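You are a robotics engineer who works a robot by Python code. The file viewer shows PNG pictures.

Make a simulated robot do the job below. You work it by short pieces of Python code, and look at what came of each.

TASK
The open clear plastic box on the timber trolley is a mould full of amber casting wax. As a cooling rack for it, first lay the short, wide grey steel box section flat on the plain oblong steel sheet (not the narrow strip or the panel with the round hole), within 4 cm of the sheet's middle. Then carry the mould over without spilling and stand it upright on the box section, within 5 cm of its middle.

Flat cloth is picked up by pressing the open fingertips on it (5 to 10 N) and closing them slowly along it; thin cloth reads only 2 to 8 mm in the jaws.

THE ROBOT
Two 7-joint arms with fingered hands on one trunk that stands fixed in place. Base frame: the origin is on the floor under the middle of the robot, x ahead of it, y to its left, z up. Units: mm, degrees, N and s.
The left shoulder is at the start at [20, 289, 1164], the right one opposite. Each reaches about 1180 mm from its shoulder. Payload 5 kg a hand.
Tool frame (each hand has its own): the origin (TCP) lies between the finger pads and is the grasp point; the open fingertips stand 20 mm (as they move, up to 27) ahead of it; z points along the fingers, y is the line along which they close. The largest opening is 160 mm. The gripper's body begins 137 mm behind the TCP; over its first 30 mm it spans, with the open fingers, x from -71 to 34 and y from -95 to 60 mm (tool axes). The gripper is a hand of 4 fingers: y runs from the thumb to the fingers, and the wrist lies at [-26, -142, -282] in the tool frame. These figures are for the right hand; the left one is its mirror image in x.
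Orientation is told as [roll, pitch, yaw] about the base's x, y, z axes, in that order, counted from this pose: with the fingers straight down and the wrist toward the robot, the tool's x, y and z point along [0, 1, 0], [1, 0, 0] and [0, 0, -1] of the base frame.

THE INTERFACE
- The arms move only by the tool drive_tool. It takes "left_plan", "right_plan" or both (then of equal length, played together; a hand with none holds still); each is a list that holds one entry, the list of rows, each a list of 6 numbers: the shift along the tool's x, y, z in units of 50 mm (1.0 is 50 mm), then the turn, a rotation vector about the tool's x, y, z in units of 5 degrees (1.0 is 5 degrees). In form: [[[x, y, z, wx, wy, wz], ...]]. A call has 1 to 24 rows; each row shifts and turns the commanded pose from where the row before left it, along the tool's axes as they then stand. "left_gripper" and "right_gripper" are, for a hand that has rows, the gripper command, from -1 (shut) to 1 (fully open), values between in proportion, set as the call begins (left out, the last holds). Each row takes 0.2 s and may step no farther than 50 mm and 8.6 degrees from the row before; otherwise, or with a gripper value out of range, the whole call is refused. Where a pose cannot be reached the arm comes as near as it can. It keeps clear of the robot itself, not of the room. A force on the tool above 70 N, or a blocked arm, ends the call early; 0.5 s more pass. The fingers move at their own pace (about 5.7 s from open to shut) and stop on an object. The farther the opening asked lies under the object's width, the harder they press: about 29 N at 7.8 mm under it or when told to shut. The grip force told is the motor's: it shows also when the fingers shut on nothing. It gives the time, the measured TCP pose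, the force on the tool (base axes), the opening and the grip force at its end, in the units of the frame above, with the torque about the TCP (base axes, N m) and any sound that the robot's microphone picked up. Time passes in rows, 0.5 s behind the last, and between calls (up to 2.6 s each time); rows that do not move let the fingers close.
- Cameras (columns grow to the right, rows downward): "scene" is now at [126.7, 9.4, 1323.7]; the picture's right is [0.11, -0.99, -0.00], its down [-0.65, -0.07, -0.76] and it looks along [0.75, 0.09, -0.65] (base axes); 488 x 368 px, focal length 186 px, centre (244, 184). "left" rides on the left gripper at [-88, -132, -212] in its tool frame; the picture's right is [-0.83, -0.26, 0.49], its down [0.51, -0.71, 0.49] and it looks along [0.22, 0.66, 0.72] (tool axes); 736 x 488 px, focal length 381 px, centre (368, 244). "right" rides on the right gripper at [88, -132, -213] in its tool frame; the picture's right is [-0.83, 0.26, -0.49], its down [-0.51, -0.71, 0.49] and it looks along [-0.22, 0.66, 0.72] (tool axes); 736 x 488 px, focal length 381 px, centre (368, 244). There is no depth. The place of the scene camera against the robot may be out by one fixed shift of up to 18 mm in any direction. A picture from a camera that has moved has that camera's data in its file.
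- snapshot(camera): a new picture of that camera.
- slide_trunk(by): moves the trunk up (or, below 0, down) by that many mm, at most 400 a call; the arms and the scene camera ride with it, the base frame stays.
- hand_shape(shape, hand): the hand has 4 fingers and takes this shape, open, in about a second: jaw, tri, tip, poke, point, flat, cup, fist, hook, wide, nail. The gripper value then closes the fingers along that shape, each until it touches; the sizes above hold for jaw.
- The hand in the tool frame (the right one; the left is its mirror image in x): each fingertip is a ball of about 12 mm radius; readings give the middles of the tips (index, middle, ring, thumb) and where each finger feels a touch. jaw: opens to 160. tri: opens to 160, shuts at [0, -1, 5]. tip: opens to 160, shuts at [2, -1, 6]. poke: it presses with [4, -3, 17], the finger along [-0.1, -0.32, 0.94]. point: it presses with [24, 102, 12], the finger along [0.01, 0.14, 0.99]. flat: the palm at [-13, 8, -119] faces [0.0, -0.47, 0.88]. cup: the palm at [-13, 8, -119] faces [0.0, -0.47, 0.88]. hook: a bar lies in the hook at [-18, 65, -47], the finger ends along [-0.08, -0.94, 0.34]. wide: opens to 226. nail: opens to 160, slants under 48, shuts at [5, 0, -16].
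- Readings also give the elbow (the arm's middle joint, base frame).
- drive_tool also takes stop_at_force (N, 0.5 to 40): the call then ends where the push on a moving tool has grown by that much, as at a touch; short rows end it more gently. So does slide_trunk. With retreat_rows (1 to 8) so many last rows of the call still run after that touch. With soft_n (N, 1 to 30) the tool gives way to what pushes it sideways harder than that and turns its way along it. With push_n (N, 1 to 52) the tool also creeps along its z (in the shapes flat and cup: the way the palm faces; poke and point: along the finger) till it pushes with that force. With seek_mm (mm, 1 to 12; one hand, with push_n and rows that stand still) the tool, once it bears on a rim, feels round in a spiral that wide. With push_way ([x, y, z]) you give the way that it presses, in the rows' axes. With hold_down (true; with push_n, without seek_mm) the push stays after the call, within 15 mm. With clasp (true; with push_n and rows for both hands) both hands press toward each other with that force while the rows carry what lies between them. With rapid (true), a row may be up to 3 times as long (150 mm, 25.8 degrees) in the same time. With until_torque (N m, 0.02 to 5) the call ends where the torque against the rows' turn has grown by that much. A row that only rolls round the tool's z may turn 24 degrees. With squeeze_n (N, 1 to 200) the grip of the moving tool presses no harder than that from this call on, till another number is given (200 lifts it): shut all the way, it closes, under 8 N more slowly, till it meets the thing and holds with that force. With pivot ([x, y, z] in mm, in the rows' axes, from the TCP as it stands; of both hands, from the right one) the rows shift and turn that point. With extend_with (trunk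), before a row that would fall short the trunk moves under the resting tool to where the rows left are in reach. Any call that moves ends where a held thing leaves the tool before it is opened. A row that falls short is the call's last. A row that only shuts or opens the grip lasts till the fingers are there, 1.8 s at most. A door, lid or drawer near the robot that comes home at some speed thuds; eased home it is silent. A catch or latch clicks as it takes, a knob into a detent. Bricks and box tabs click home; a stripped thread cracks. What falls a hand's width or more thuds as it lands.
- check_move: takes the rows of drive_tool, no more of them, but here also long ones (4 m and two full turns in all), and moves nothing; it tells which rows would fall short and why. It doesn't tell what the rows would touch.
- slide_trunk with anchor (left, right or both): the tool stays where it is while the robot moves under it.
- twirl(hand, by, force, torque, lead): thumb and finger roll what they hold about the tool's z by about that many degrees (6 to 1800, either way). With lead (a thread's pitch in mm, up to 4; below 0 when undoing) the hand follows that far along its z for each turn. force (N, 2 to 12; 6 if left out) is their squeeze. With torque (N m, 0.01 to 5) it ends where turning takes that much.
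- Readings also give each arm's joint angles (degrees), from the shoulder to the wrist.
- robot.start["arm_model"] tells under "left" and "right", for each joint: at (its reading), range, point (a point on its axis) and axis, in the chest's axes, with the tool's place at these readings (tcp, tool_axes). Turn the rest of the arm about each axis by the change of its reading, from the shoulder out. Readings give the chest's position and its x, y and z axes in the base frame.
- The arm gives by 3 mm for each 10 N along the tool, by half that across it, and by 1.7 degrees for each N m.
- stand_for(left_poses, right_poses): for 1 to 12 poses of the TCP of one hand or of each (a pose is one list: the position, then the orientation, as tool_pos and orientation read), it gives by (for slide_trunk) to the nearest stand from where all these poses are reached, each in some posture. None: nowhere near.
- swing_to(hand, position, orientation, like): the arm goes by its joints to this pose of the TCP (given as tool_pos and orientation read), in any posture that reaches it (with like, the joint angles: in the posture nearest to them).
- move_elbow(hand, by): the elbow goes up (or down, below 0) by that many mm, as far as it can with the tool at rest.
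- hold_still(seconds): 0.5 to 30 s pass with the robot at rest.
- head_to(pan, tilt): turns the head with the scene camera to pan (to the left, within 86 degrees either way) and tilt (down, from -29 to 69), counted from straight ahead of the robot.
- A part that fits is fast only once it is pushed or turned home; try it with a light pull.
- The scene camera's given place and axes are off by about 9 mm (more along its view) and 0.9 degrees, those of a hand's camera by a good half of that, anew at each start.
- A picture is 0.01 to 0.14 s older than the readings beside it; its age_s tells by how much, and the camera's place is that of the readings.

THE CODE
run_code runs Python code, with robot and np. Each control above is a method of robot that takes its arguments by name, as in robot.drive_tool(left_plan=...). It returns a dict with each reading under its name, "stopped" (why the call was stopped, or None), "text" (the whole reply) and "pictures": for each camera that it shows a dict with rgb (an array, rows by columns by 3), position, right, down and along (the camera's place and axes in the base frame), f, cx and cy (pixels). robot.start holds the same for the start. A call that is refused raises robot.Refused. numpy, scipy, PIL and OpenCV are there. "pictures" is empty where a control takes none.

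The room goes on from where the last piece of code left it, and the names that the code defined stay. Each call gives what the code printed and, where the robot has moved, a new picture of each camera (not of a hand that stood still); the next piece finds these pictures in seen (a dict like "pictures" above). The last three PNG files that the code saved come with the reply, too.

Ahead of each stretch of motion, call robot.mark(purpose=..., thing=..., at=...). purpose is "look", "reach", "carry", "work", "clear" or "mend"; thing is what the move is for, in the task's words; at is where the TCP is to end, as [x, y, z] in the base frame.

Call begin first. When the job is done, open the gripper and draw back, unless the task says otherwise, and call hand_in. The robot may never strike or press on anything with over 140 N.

Request:
begin()

```text
The code runs in /workdir/runs/start0.
t: 0.0
left_tool_pos: [642.3, 25.5, 1000.7]
left_orientation: [0.1, 0.0, 0.0]
left_ft_force: [-0.6, 0.1, 0.0]
left_wrist_torque: [-0.03, -0.02, -0.01]
left_gripper_width: 159.5
left_grip_force: 0.0
left_shape: jaw
left_fingertips: [[-10.9, 90.7, 4.8], [19.6, 92.2, 6.1], [47.9, 92.5, -0.3], [-0.1, -92.7, 2.8]]
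left_joint angles: [149.0, 4.9, 37.7, 111.7, 97.4, 36.7, -87.4]
left_elbow: [274.9, 305.1, 1533.7]
right_tool_pos: [567.8, -549.8, 969.7]
right_orientation: [0.2, 0.1, 0.0]
right_ft_force: [-0.9, 1.5, 0.1]
right_wrist_torque: [0.0, -0.02, -0.03]
right_gripper_width: 159.5
right_grip_force: 0.0
right_shape: jaw
right_fingertips: [[11.0, 90.4, 6.6], [-19.0, 92.2, 6.1], [-48.1, 93.1, -0.1], [0.6, -92.5, 3.4]]
right_joint angles: [147.9, -2.4, -45.9, 118.9, -89.7, 43.0, 71.7]
right_elbow: [277.7, -295.4, 1531.2]
trunk travel left (down, up): [-166.0, 524.0]
chest position: [7.8, -3.3, 1162.2]
chest axes: [[1.0, 0.0, -0.0067], [0.0, 1.0, 0.0021], [0.0067, -0.0021, 1.0]]
head pan, tilt: [6.4, 40.3]
at 0 s; pictures: scene, right, left
```

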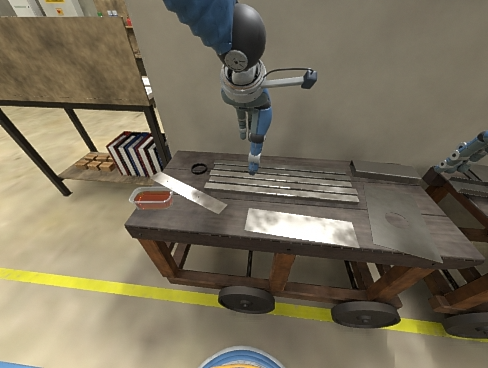

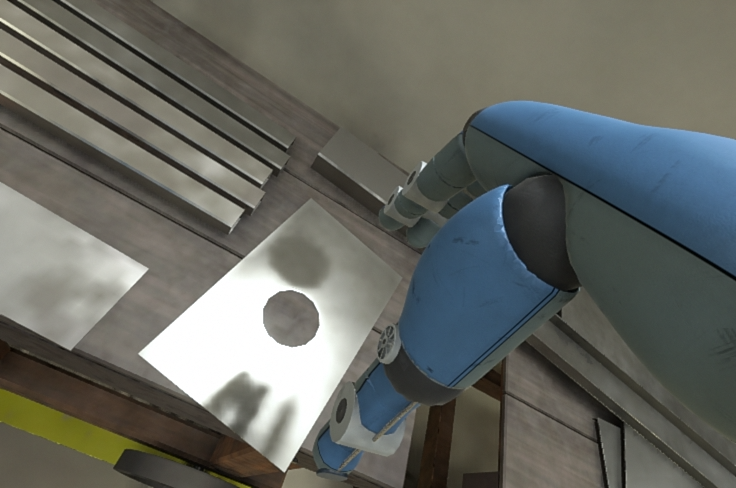

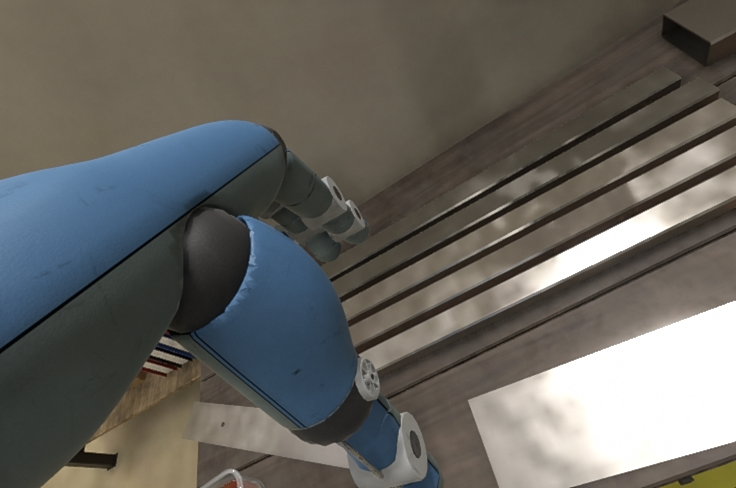

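```python
from PIL import Image
import json
S=robot.start
print(S.keys())
for k,p in S['pictures'].items():
    print(k,{a:(b if a!='rgb' else b.shape) for a,b in p.items()})
print(S['arm_model'])
def save(p,name,box=None,sc=3):
    im=Image.fromarray(np.asarray(p['rgb']).astype(np.uint8))
    if box: im=im.crop(box)
    im=im.resize((int(im.width*sc),int(im.height*sc)),Image.BICUBIC); im.save(name)
P0=S['pictures']
save(P0['scene'],'a.png',(110,120,488,290),4)
save(P0['right'],'b.png',None,2)
save(P0['left'],'c.png',None,2)
```

```text
dict_keys(['stopped', 'text', 't', 'left_tool_pos', 'left_orientation', 'left_ft_force', 'left_wrist_torque', 'left_gripper_width', 'left_grip_force', 'left_shape', 'left_fingertips', 'left_joint angles', 'left_elbow', 'right_tool_pos', 'right_orientation', 'right_ft_force', 'right_wrist_torque', 'right_gripper_width', 'right_grip_force', 'right_shape', 'right_fingertips', 'right_joint angles', 'right_elbow', 'trunk travel left (down, up)', 'chest position', 'chest axes', 'head pan, tilt', 'pictures', 'arm_model'])
scene {'position': array([ 126.7,    9.4, 1323.7]), 'right': array([ 0.1121, -0.9937, -0.0028]), 'down': array([-0.6474, -0.0709, -0.7588]), 'along': array([ 0.7539,  0.0869, -0.6513]), 'f': 186.4, 'cx': 244.0, 'cy': 184.0, 'age_s': 0.039, 'rgb': (368, 488, 3)}
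right {'position': array([ 435.6, -461.1, 1183.3]), 'right': array([ 0.2596, -0.8347,  0.4855]), 'down': array([-0.7086, -0.5063, -0.4915]), 'along': array([ 0.656 , -0.2165, -0.723 ]), 'f': 380.9, 'cx': 368.0, 'cy': 244.0, 'age_s': 0.036, 'rgb': (488, 736, 3)}
left {'position': array([ 509.9,  -62.6, 1213. ]), 'right': array([-0.2596, -0.8349, -0.4855]), 'down': array([-0.7104,  0.5056, -0.4894]), 'along': array([ 0.654 ,  0.2179, -0.7244]), 'f': 380.9, 'cx': 368.0, 'cy': 244.0, 'age_s': 0.029, 'rgb': (488, 736, 3)}
{'left': {'at': [148.99, 4.88, 37.72, 111.72, 97.38, 36.71, -87.44], 'range': [[-66.0, 170.0], [-23.0, 147.0], [-147.0, 147.0], [2.0, 144.0], [-164.0, 164.0], [-115.0, 115.0], [-172.0, 172.0]], 'point': [[12.2, 210.7, 0.6], [12.3, 291.5, 0.4], [80.4, 303.2, 115.4], [263.8, 309.2, 371.4], [351.2, 225.0, 308.7], [482.8, 56.9, 126.5], [516.5, 56.7, 83.0]], 'axis': [[0.0, -1.0, 0.0021], [-0.8605, 0.0011, 0.5095], [-0.5077, -0.0869, -0.8572], [0.4921, 0.7874, -0.3713], [-0.4691, 0.5991, 0.6488], [0.7905, -0.0427, 0.611], [-0.6115, 0.0024, 0.7913]], 'slides': [False, False, False, False, False, False, False], 'tcp': [628.7, 29.6, -153.6], 'tool_axes': [[0.0, 1.0, -0.0031], [0.9999, 0.0001, 0.0122], [0.0122, -0.0031, -0.9999]]}, 'right': {'at': [147.89, -2.38, -45.91, 118.92, -89.75, 43.02, 71.67], 'range': [[-66.0, 170.0], [-23.0, 147.0], [-147.0, 147.0], [2.0, 144.0], [-164.0, 164.0], [-115.0, 115.0], [-172.0, 172.0]], 'point': [[12.2, -205.8, 1.4], [12.2, -286.6, 1.6], [82.7, -280.8, 115.6], [268.2, -292.1, 369.9], [331.0, -388.7, 296.5], [409.0, -571.1, 97.9], [442.6, -571.2, 54.3]], 'axis': [[0.0, -1.0, 0.0021], [0.8506, -0.0011, -0.5258], [0.5254, 0.0433, 0.8498], [0.5958, 0.6943, -0.4038], [0.2776, -0.6497, -0.7076], [0.751, -0.3125, 0.5816], [0.6117, -0.0022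, -0.7911]], 'slides': [False, False, False, False, False, False, False], 'tcp': [554.9, -545.5, -182.4], 'tool_axes': [[-0.0003, 1.0, -0.0031], [0.9999, 0.0003, 0.0125], [0.0125, -0.0031, -0.9999]]}}
at 0 s; pictures: a.png, b.png, c.png
```

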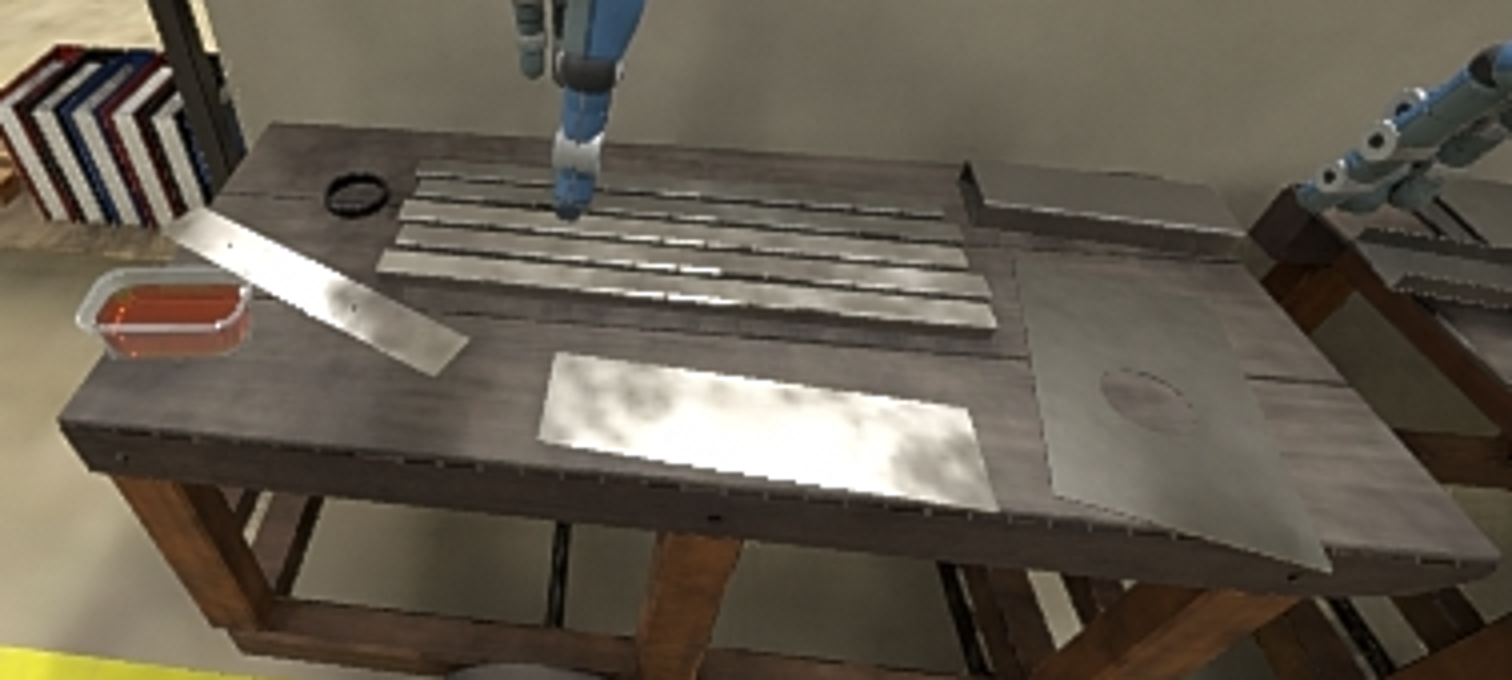

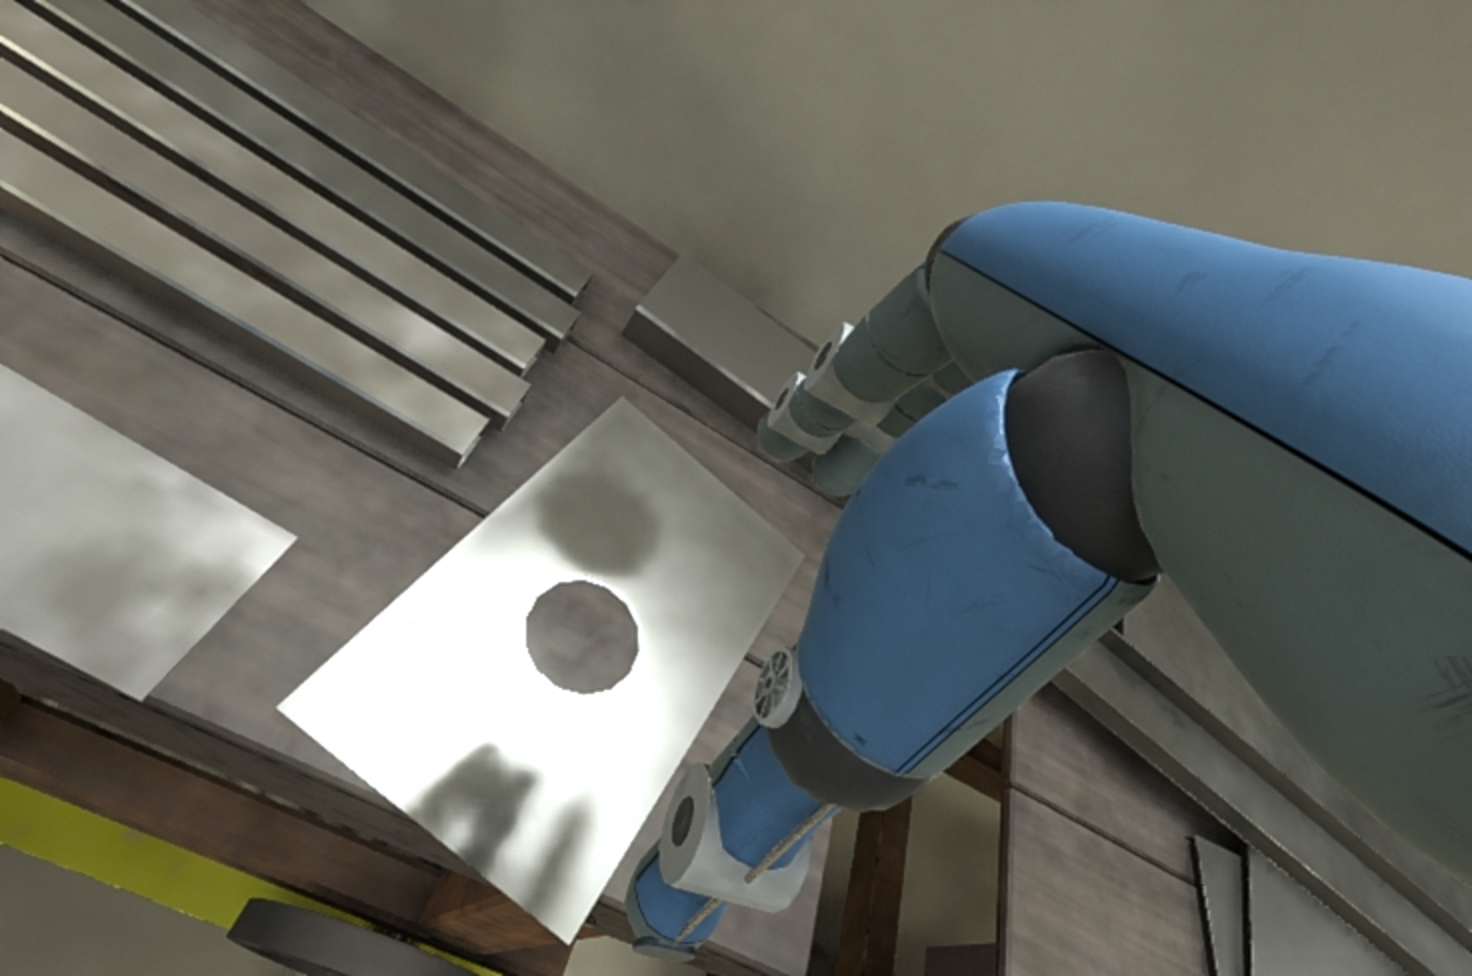

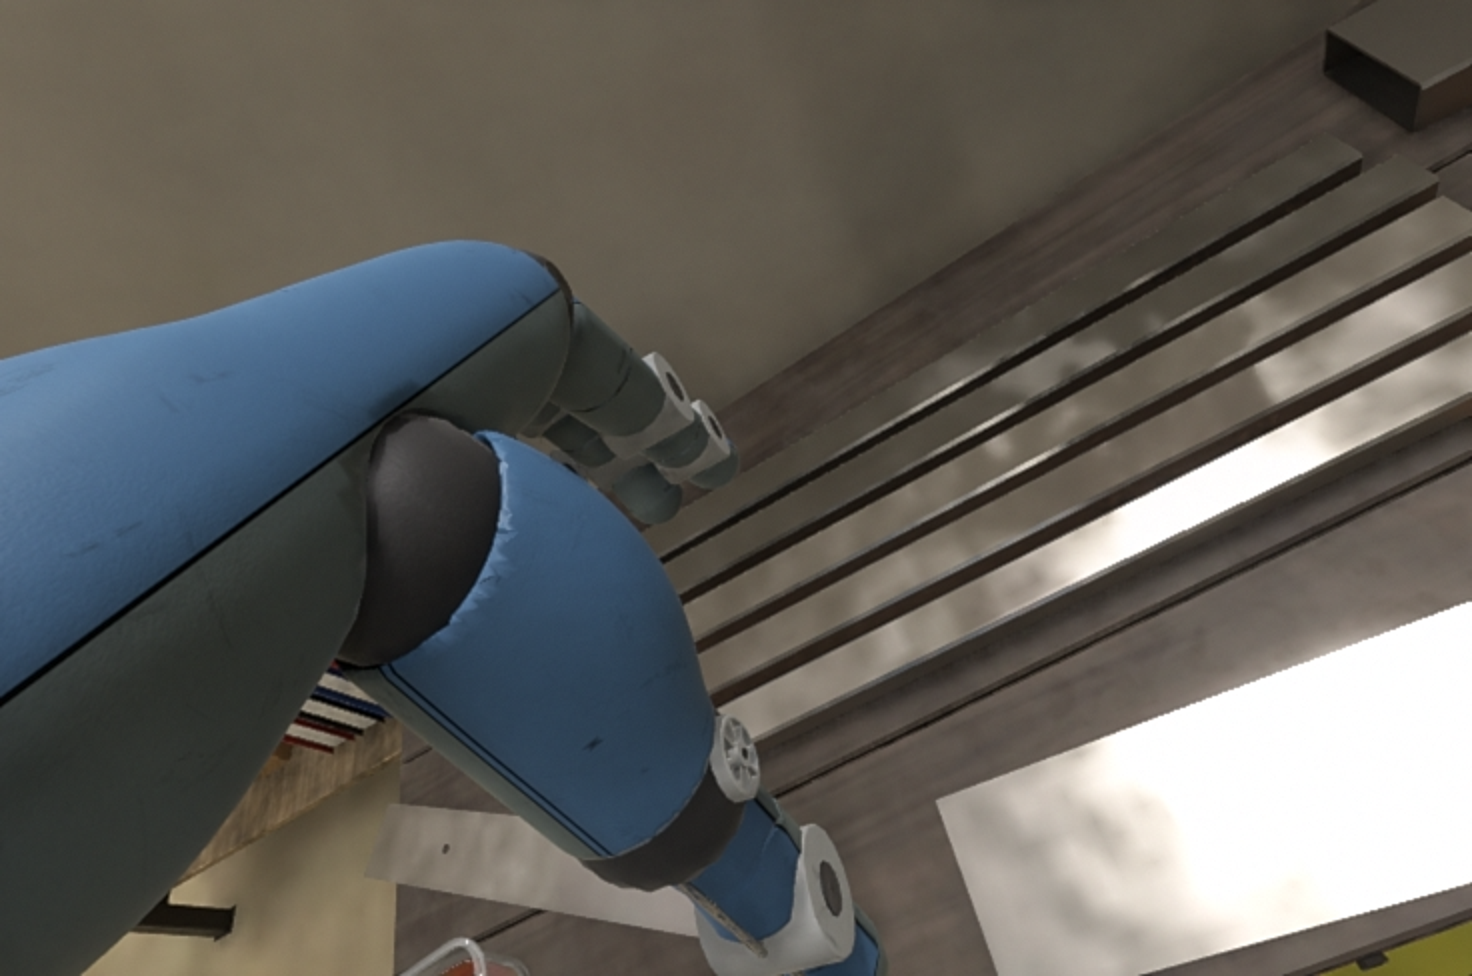

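```python
def ray(p,u,v):
    d=np.array(p['along'])+np.array(p['right'])*(u-p['cx'])/p['f']+np.array(p['down'])*(v-p['cy'])/p['f']
    return np.array(p['position'],float),d/np.linalg.norm(d)
def tri(*rs):
    A=np.zeros((3,3));b=np.zeros(3)
    for o,d in rs:
        M=np.eye(3)-np.outer(d,d);A+=M;b+=M@o
    x=np.linalg.solve(A,b)
    return x.round(1),[round(float(np.linalg.norm(np.cross(x-o,d))),1) for o,d in rs]
def onz(r,z):
    o,d=r;return (o+d*(z-o[2])/d[2]).round(1)
def proj(p,X):
    v=np.array(X,float)-p['position'];z=v@p['along']
    return np.array([p['cx']+p['f']*(v@p['right'])/z,p['cy']+p['f']*(v@p['down'])/z])
sc=lambda u,v:ray(P0['scene'],110+u/4,120+v/4)
rc=lambda u,v:ray(P0['right'],u/2,v/2)
lc=lambda u,v:ray(P0['left'],u/2,v/2)
print('sheet FL',tri(sc(555,352),lc(937,801)))
print('sheet FR',tri(sc(967,408),rc(297,538)))
print('sheet NR',tri(sc(997,511),rc(143,699)))
print('panel FL',tri(sc(1015,258),rc(623,397)))
print('panel NL',tri(sc(1053,494),rc(277,708)))
print('panel NR',tri(sc(1333,573),rc(569,944)))
print('box NLtop',tri(lc(1420,88),rc(637,306)),tri(lc(1420,88),rc(637,306),sc(982,203)))
print('box NLbot',tri(lc(1412,130),rc(622,335)))
print('box FLtop',tri(lc(1327,31),rc(682,256)),tri(lc(1327,31),rc(682,256),sc(968,161)))
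print('bar end',tri(lc(1362,155),rc(575,295)))
save(P0['scene'],'a.png',(120,165,200,225),14)
save(P0['scene'],'b.png',(335,145,445,205),12)
```

```text
sheet FL (array([643.4,  39.5, 744.1]), [10.8, 10.8])
sheet FR (array([ 635.6, -360.5,  728.2]), [2.2, 2.2])
sheet NR (array([ 528.2, -353.7,  721.2]), [4.0, 4.0])
panel FL (array([ 857.4, -480.2,  742. ]), [0.7, 0.7])
panel NL (array([ 548.9, -407.5,  724.7]), [3.9, 3.9])
panel NR (array([ 500.3, -602.8,  724.6]), [7.9, 7.9])
box NLtop (array([ 900.8, -451.7,  780. ]), [8.1, 8.1]) (array([ 903.7, -448.9,  780.9]), [10.6, 6.9, 7.6])
box NLbot (array([ 902.3, -453.2,  745.1]), [7.5, 7.5])
box FLtop (array([ 990.6, -461.8,  780. ]), [6.6, 6.6]) (array([ 993.4, -459.3,  781.8]), [9.7, 5.2, 7.9])
bar end (array([ 889.3, -407.6,  765.6]), [7.8, 7.8])
at 0 s; pictures: a.png, b.png
```

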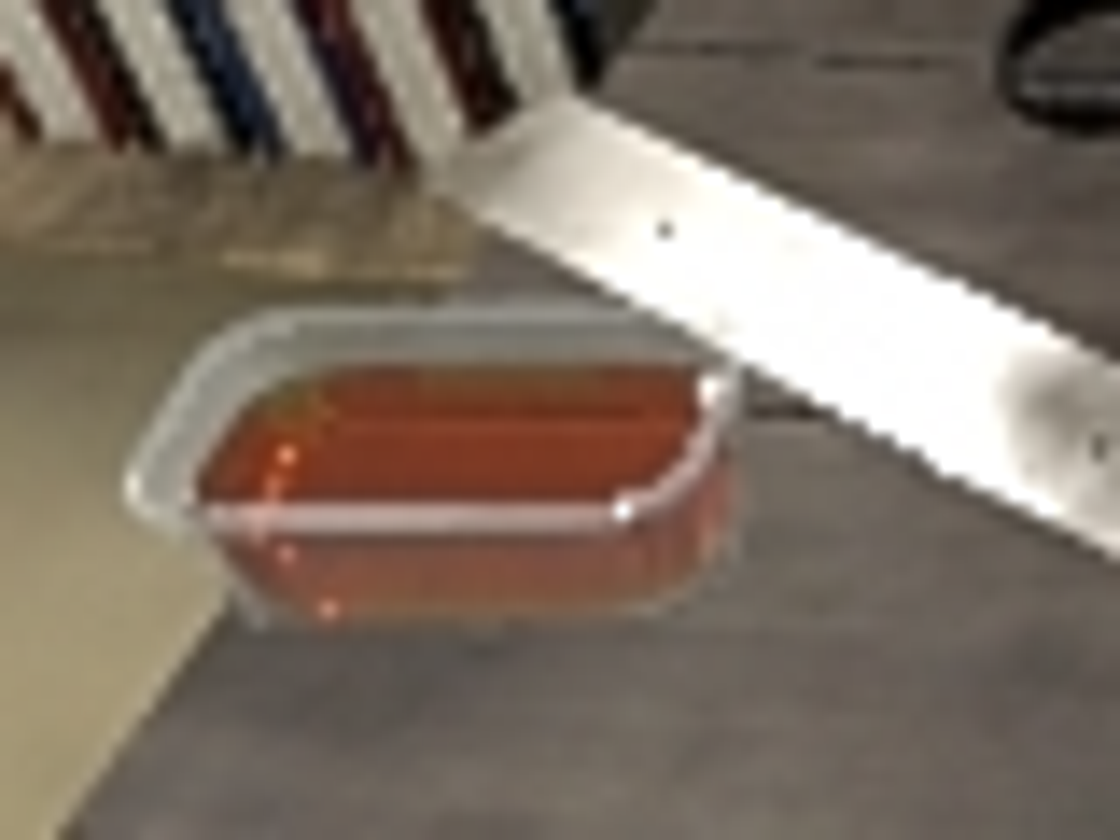

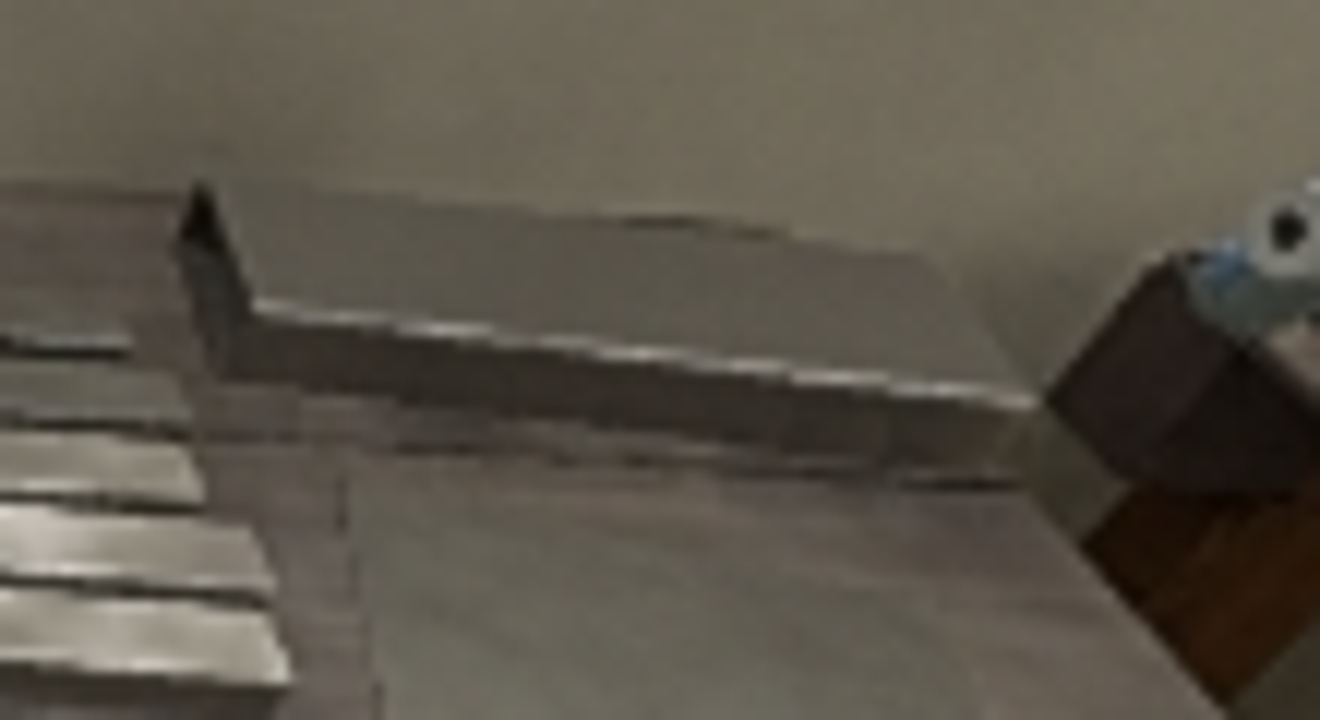

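```python
save(P0['scene'],'a.png',None,3)
save(P0['right'],'b.png',(200,90,440,270),6)
save(P0['left'],'c.png',(596,0,736,130),8)
```

```text
at 0 s; pictures: a.png, b.png, c.png
```

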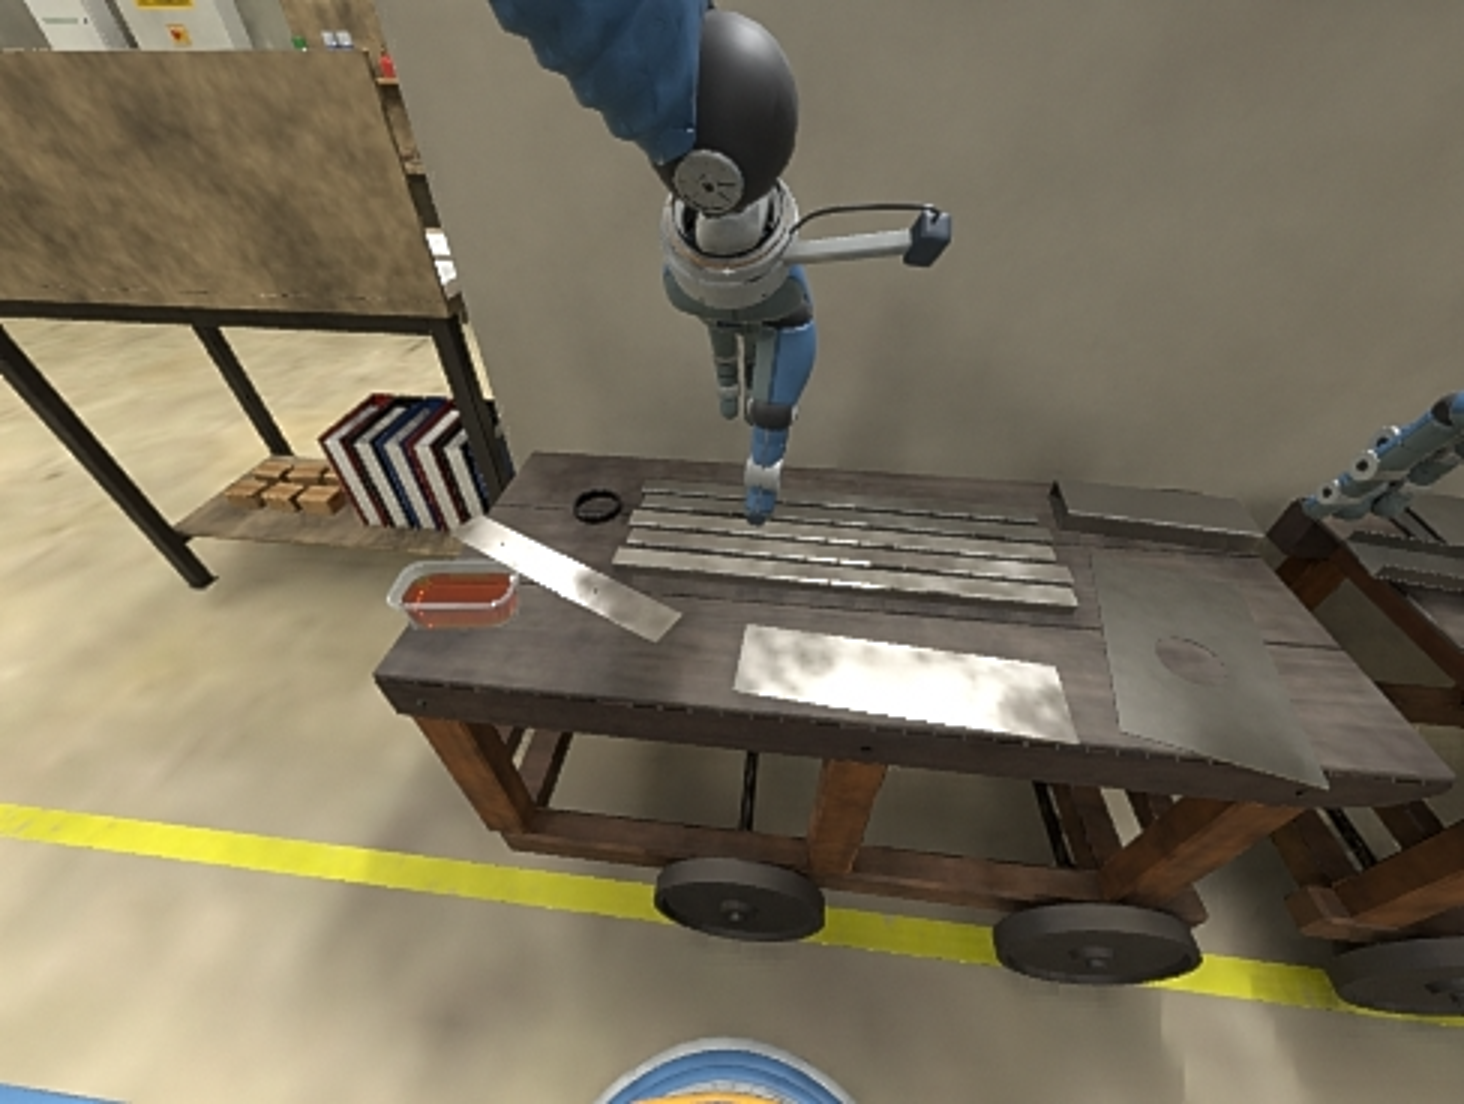

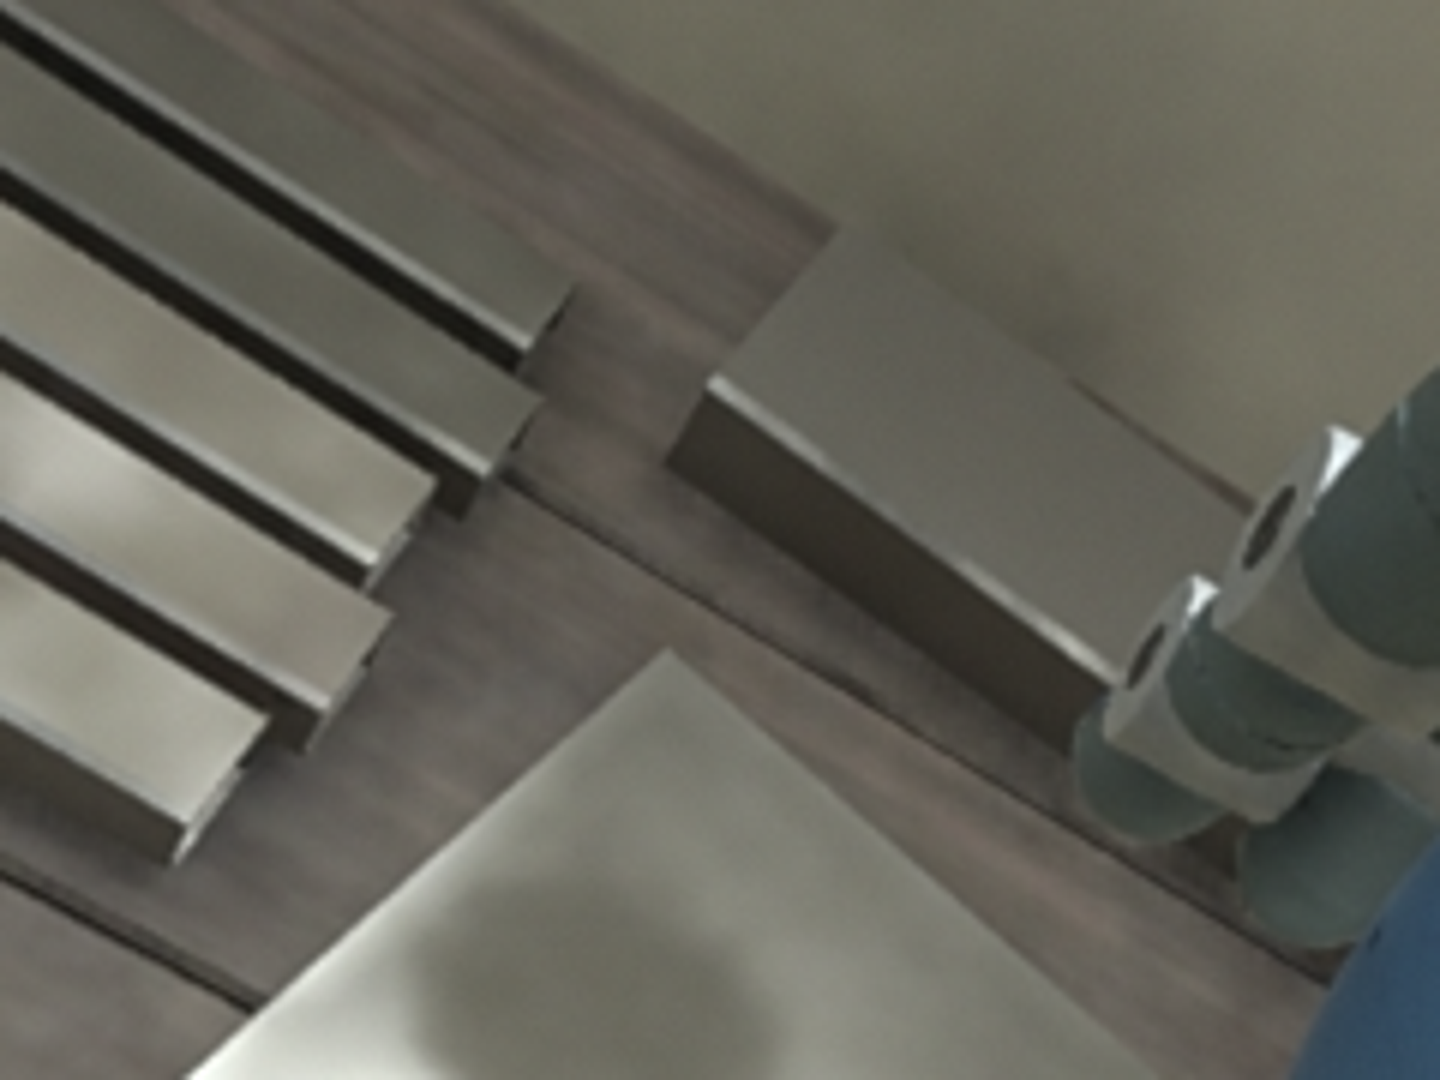

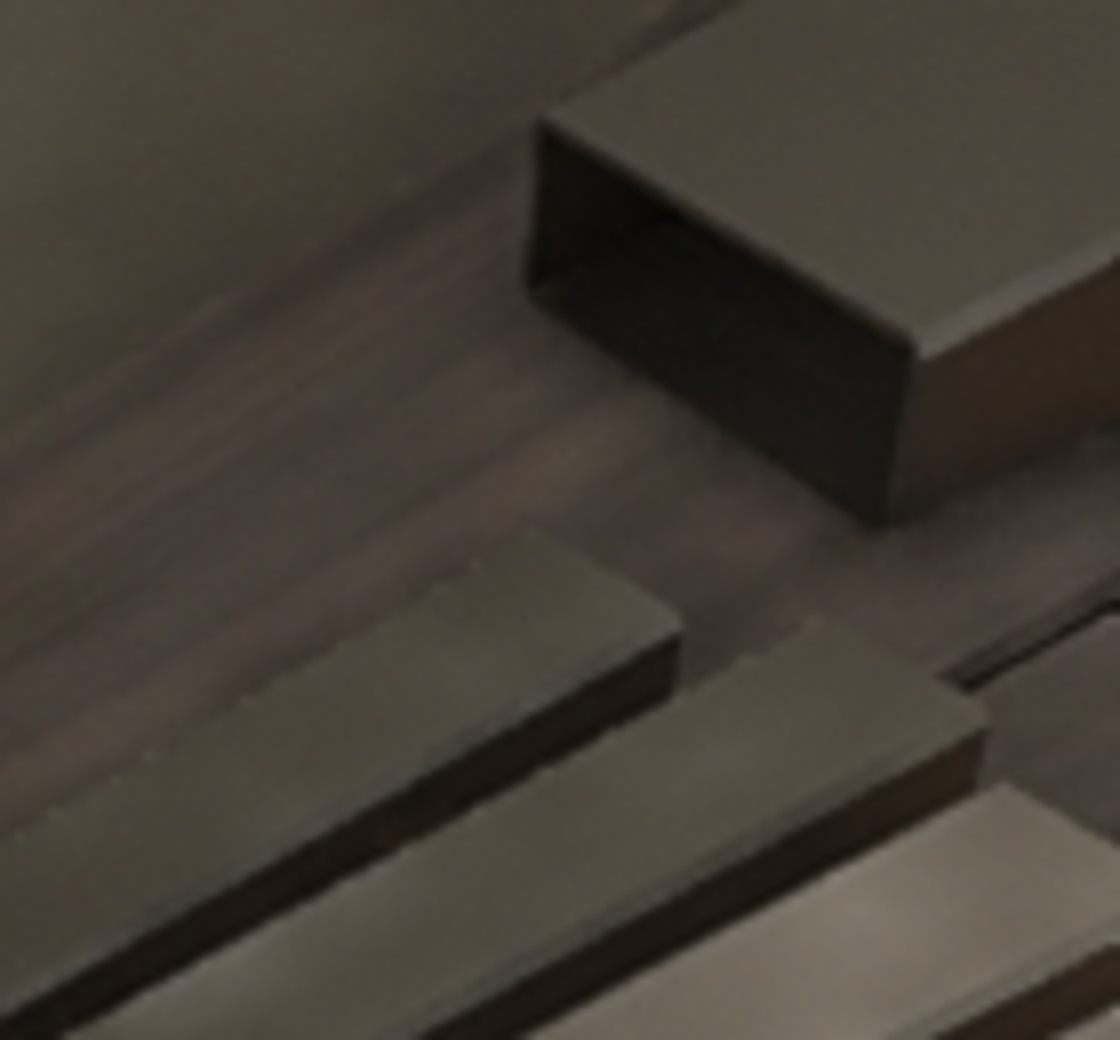

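```python
from scipy.spatial.transform import Rotation as Rot
from PIL import ImageDraw
R0=np.array([[0,1,0],[1,0,0],[0,0,-1]],float).T
def Rof(rpy): return Rot.from_euler('xyz',rpy,degrees=True).as_matrix()@R0
def tips(S,h):
    return np.array(S[h+'_tool_pos'])+np.array(S[h+'_fingertips'])@Rof(S[h+'_orientation']).T
def over(p,name,pts,box=None,sc=3,rad=None,lines=None):
    im=Image.fromarray(np.asarray(p['rgb']).astype(np.uint8))
    if box is None: box=(0,0,im.width,im.height)
    im=im.crop(box); im=im.resize((int(im.width*sc),int(im.height*sc)),Image.BICUBIC)
    d=ImageDraw.Draw(im)
    f=lambda X:(proj(p,X)-box[:2])*sc
    for X in pts:
        u=f(X); r=3 if rad is None else rad*p['f']/((np.array(X)-p['position'])@p['along'])*sc
        d.ellipse([u[0]-r,u[1]-r,u[0]+r,u[1]+r],outline=(255,0,0))
    for L in (lines or []):
        d.line([tuple(f(X)) for X in L],fill=(0,255,0))
    im.save(name)
over(P0['scene'],'a.png',list(tips(S,'left'))+list(tips(S,'right')),(220,100,488,200),5.5,12)
over(P0['right'],'b.png',tips(S,'right'),(280,170,480,488),4,12)
over(P0['left'],'c.png',tips(S,'left'),(280,170,480,488),4,12)
```

```text
at 0 s; pictures: a.png, b.png, c.png
```

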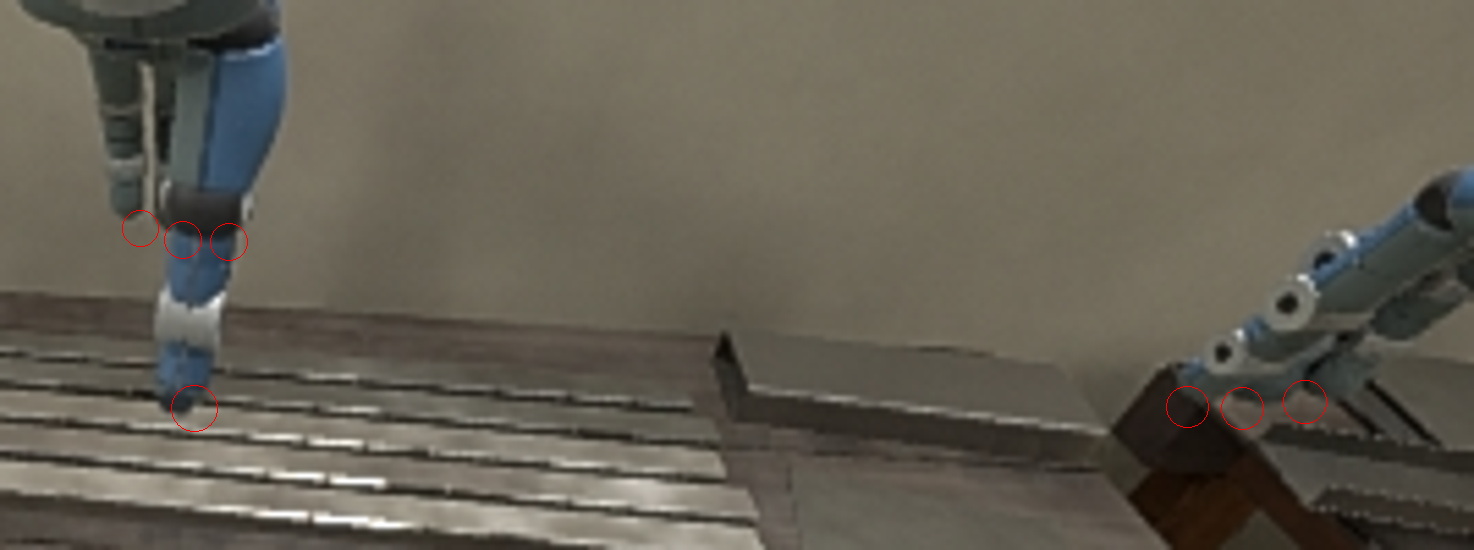

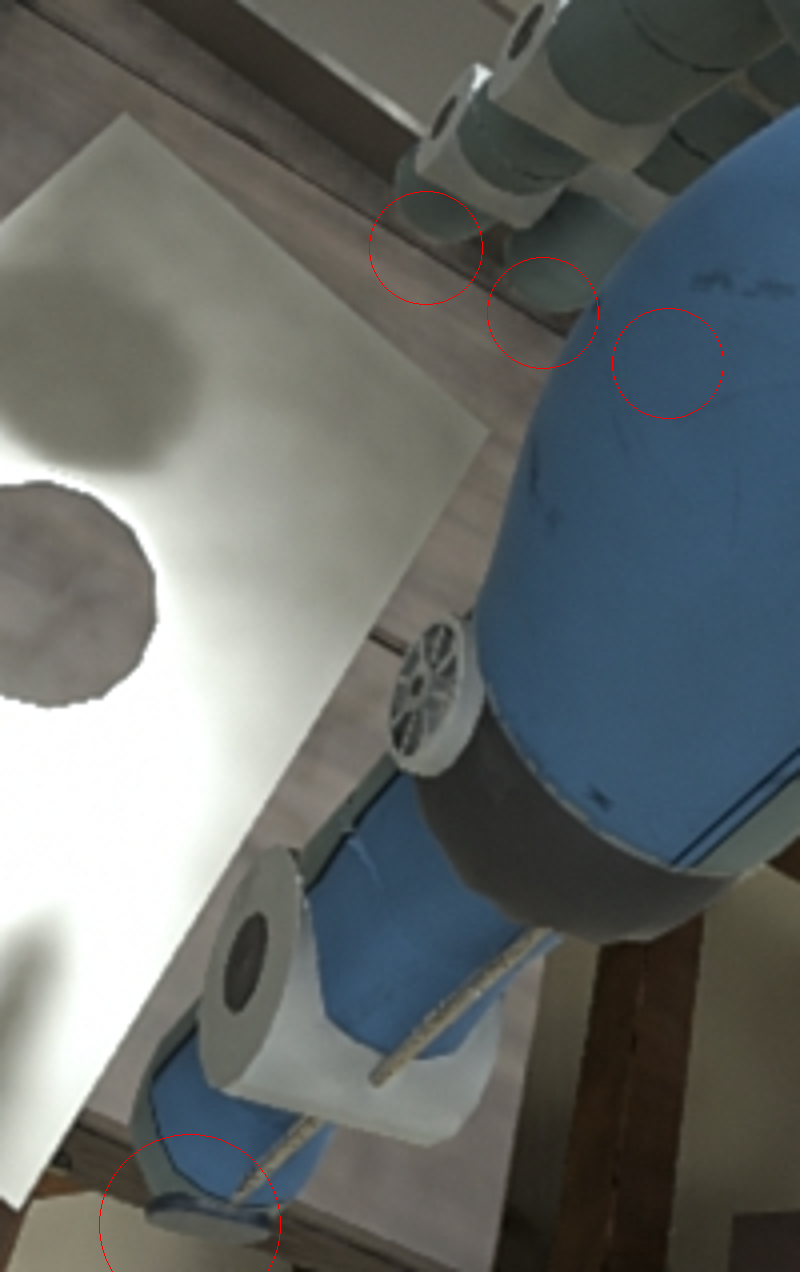

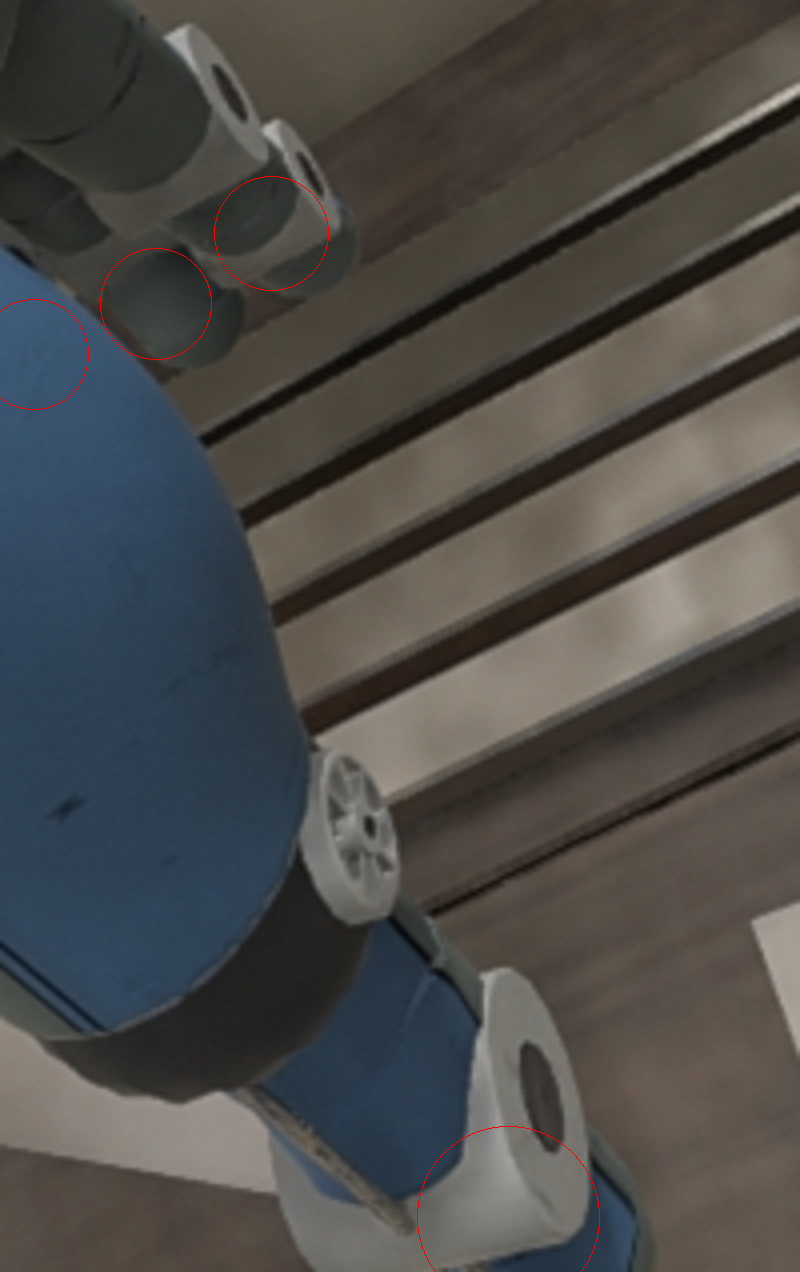

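```python
from scipy.optimize import least_squares
CAM=['scene','left','right']
def corr(p,c):
    # c: shift (cam axes) 3, rotvec deg (cam axes) 3
    A=np.array([p['right'],p['down'],p['along']]).T
    B=A@Rot.from_rotvec(np.radians(c[3:])).as_matrix()
    q=dict(p);q['position']=p['position']+A@c[:3];q['right'],q['down'],q['along']=B.T
    return q
PIC={'s0':('scene',P0['scene']),'l0':('left',P0['left']),'r0':('right',P0['right'])}
s4=lambda u,v:(110+u/4,120+v/4); h2=lambda u,v:(u/2,v/2)
r6=lambda u,v:(200+u/6,90+v/6); l8=lambda u,v:(596+u/8,v/8); s12=lambda u,v:(335+u/12,145+v/12); s14=lambda u,v:(120+u/14,165+v/14)
# name:(plane, obs)
W={
'shFL':('T',{'s0':s4(555,352),'l0':h2(937,801)}),
'shFR':('T',{'s0':s4(967,408),'r0':h2(297,538)}),
'shNR':('T',{'s0':s4(997,511),'r0':h2(143,699)}),
'shNL':('T',{'s0':s4(539,440)}),
'pFL':('T',{'s0':s12(345,478),'r0':r6(668,648)}),
'pNL':('T',{'s0':s4(1053,494),'r0':h2(277,708)}),
'pNR':('T',{'s0':s4(1333,573),'r0':h2(569,944)}),
'hole':('T',{'s0':s4(1148,400),'r0':h2(582,636)}),
'stHole':('T',{'s0':s14(665,230),'l0':h2(445,848)}),
'stA':('T',{'s0':s14(412,175),'l0':h2(364,876)}),
'stB':('T',{'s0':s14(565,92),'l0':h2(392,803)}),
'bNLt':('B',{'s0':s12(252,305),'r0':r6(708,383),'l0':l8(918,350)}),
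'bFLt':('B',{'s0':s12(203,175),'r0':r6(850,215),'l0':l8(538,117)}),
'bNLb':('T',{'s0':s12(226,376),'r0':r6(664,463),'l0':l8(884,530)}),
'bFLb':('T',{'s0':s12(175,243),'l0':l8(526,295)}),
'bNRt':('B',{'s0':s12(1040,403)}),
'bFRt':('B',{'s0':s12(928,258)}),
'bar5':('C',{'s0':s12(132,345),'r0':r6(526,349),'l0':l8(682,627)}),
'bar4':('C',{'s0':s12(195,425),'r0':r6(484,478),'l0':l8(987,722)}),
'bar3f':('C',{'s0':s12(185,445),'r0':r6(437,480),'l0':l8(1005,782)}),
'bar1':('C',{'s0':s12(293,683),'r0':r6(189,825)}),
}
HF=[((384.5,341.5),(372.5,375.75)),((341.5,410.5),(415.75,444.25)),((391.25,198.75),(358,213.25)),((411.5,177.5),(337.5,193)),((508.5,185),(238,216.5)),((579,288.5),(170,330))]
HF0=np.array([[15,-75,-50],[12,-92,-20],[22,92,-15],[22,92,-40],[25,-60,-130],[0,-80,-140.]])
tl,tr=tips(S,'left'),tips(S,'right')
K=[('r0',tr[0],(390.8,218.7),3),('r0',tr[1],(418.7,235.3),3),('l0',tl[0],(357,232),3),('l0',tl[1],(328.25,249.5),3),('r0',tr[3],(333,456),7),
('s0',tl[3],(253.3,170.5),1.2),('s0',tl[2],(243.1,136.4),1.2),('s0',tr[0],(438.2,170),1.5),('s0',tr[2],(460.9,168.7),1.5)]
def BA(W,planes={'T':735,'B':775,'C':760},zfix=None,show=True):
    names=list(W);pl=list(planes)
    x0=[np.zeros(18),[planes[k] for k in pl]]
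    for n in names:
        k,uv=list(W[n][1].items())[0]
        x0.append(onz(ray(PIC[k][1],*uv),planes.get(W[n][0],760)))
    x0.append(HF0.ravel());x0=np.concatenate(x0)
    def unpack(x):
        C={c:x[6*i:6*i+6] for i,c in enumerate(CAM)};Z=dict(zip(pl,x[18:18+len(pl)]))
        o=18+len(pl);X=dict(zip(names,x[o:o+3*len(names)].reshape(-1,3)));H=x[o+3*len(names):].reshape(-1,3)
        return C,Z,X,H
    def res(x):
        C,Z,X,H=unpack(x);Q={k:corr(p,C[c]) for k,(c,p) in PIC.items()};r=[]
        r+=list(C['scene']/[9,9,11,.6,.6,.6])+list(C['left']/[4,4,5,.35,.35,.35])+list(C['right']/[4,4,5,.35,.35,.35])
        for n in names:
            if W[n][0] in Z: r.append((X[n][2]-Z[W[n][0]])/0.8)
            for k,uv in W[n][1].items(): r+=list((proj(Q[k],X[n])-uv)/(0.5 if k[0]=='s' else 0.8))
        for k,Xk,uv,s in K: r+=list((proj(Q[k],Xk)-uv)/s)
        for (a,b),h,h0 in zip(HF,H,HF0):
            r+=list((proj(Q['r0'],S['right_tool_pos']+Rof(S['right_orientation'])@h)-a)/1.5)
            r+=list((proj(Q['l0'],S['left_tool_pos']+Rof(S['left_orientation'])@(h*[-1,1,1]))-b)/1.5)
            r+=list((h-h0)/20)
        for k,v in (zfix or {}).items(): r.append((Z[k]-v)/1.0)
        return np.array(r)
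    o=least_squares(res,x0);C,Z,X,H=unpack(o.x)
    sd=np.sqrt(np.diag(np.linalg.inv(o.jac.T@o.jac)));_,sZ,sX,_=unpack(sd)
    if show:
        print('cost',o.cost,len(o.fun)-len(o.x),'max',abs(o.fun).max())
        for c in C: print(c,C[c].round(2))
        print({k:(round(Z[k],1),round(sZ[k],1)) for k in Z})
        for n in X: print(n,X[n].round(1),sX[n].round(1))
        print(H.round())
    return C,Z,X
C,Z,X=BA(W)
Q={c:corr(P0[c],C[c]) for c in CAM}
for n,uv in dict(tFL=s4(272,124),tNL=s4(60,419),tNR=s4(1500,560),tF=s4(950,165),tR=s4(1240,263)).items(): print(n,onz(ray(Q['scene'],*uv),Z['T']-1))
for uv in [r6(500,0),r6(835,225),r6(1250,500)]: print(onz(ray(Q['right'],*uv),Z['T']-1))
```

```text
cost 24.487859827980408 87 max 2.1401551012954876
scene [ 7.82  4.89 19.68 -0.63  0.05  0.04]
left [-3.71 -3.75  0.78 -0.09 -0.75  0.13]
right [-1.76  7.76 -7.16 -0.65 -0.16  0.32]
{'T': (np.float64(720.3), np.float64(3.9)), 'B': (np.float64(758.3), np.float64(4.1)), 'C': (np.float64(742.4), np.float64(4.0))}
shFL [654.6  42.1 720.4] [2.9 2.1 4. ]
shFR [ 626.6 -359.3  720.4] [2.7 1.7 4. ]
shNR [ 517.9 -351.7  720.2] [2.3 1.7 4. ]
shNL [545.8  47.2 720.3] [3.4 2.9 4. ]
pFL [ 858.7 -484.2  720.4] [4.3 2.4 4. ]
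pNL [ 539.  -405.4  720.3] [2.3 1.8 4. ]
pNR [ 491.2 -599.8  720.2] [2.2 2.9 4. ]
hole [ 654.5 -536.3  720.5] [2.9 2.4 4. ]
stHole [785.5 451.8 720.3] [4.4 5.9 4. ]
stA [800.  550.8 720.3] [4.8 7.  4. ]
stB [853.4 519.1 720.3] [5.2 6.8 4. ]
bNLt [ 918.1 -456.3  758.2] [4.6 2.3 4. ]
bFLt [1016.  -467.4  758.5] [5.5 2.5 4.1]
bNLb [ 920.2 -457.7  720.4] [4.5 2.2 4. ]
bFLb [1016.7 -468.3  720.3] [5.4 2.7 4. ]
bNRt [ 886.4 -734.1  758.3] [6.4 5.4 4.1]
bFRt [ 982.4 -744.5  758.3] [7.4 5.7 4.1]
bar5 [ 906.6 -410.5  742.4] [4.4 2.  4. ]
bar4 [ 857.5 -420.1  742.2] [4.  1.9 4. ]
bar3f [ 845.6 -412.3  742.8] [3.9 1.9 4. ]
bar1 [ 718.7 -410.7  742.4] [3.3 1.8 4. ]
[[  24.  -64.  -74.]
 [  16.  -83.  -28.]
 [  23.   89.  -15.]
 [  22.   89.  -43.]
 [  26.  -27. -149.]
 [  -2.  -57. -150.]]
tFL [1060.5  506.1  719.3]
tNL [520.1 506.5 719.3]
tNR [ 517.  -741.9  719.3]
tF [1056.6 -469.7  719.3]
tR [ 882.  -746.9  719.3]
[1063.5 -340.   719.3]
[1062.1 -464.8  719.3]
[1062.1 -632.4  719.3]
at 0 s; pictures: none, as the robot has not moved
```

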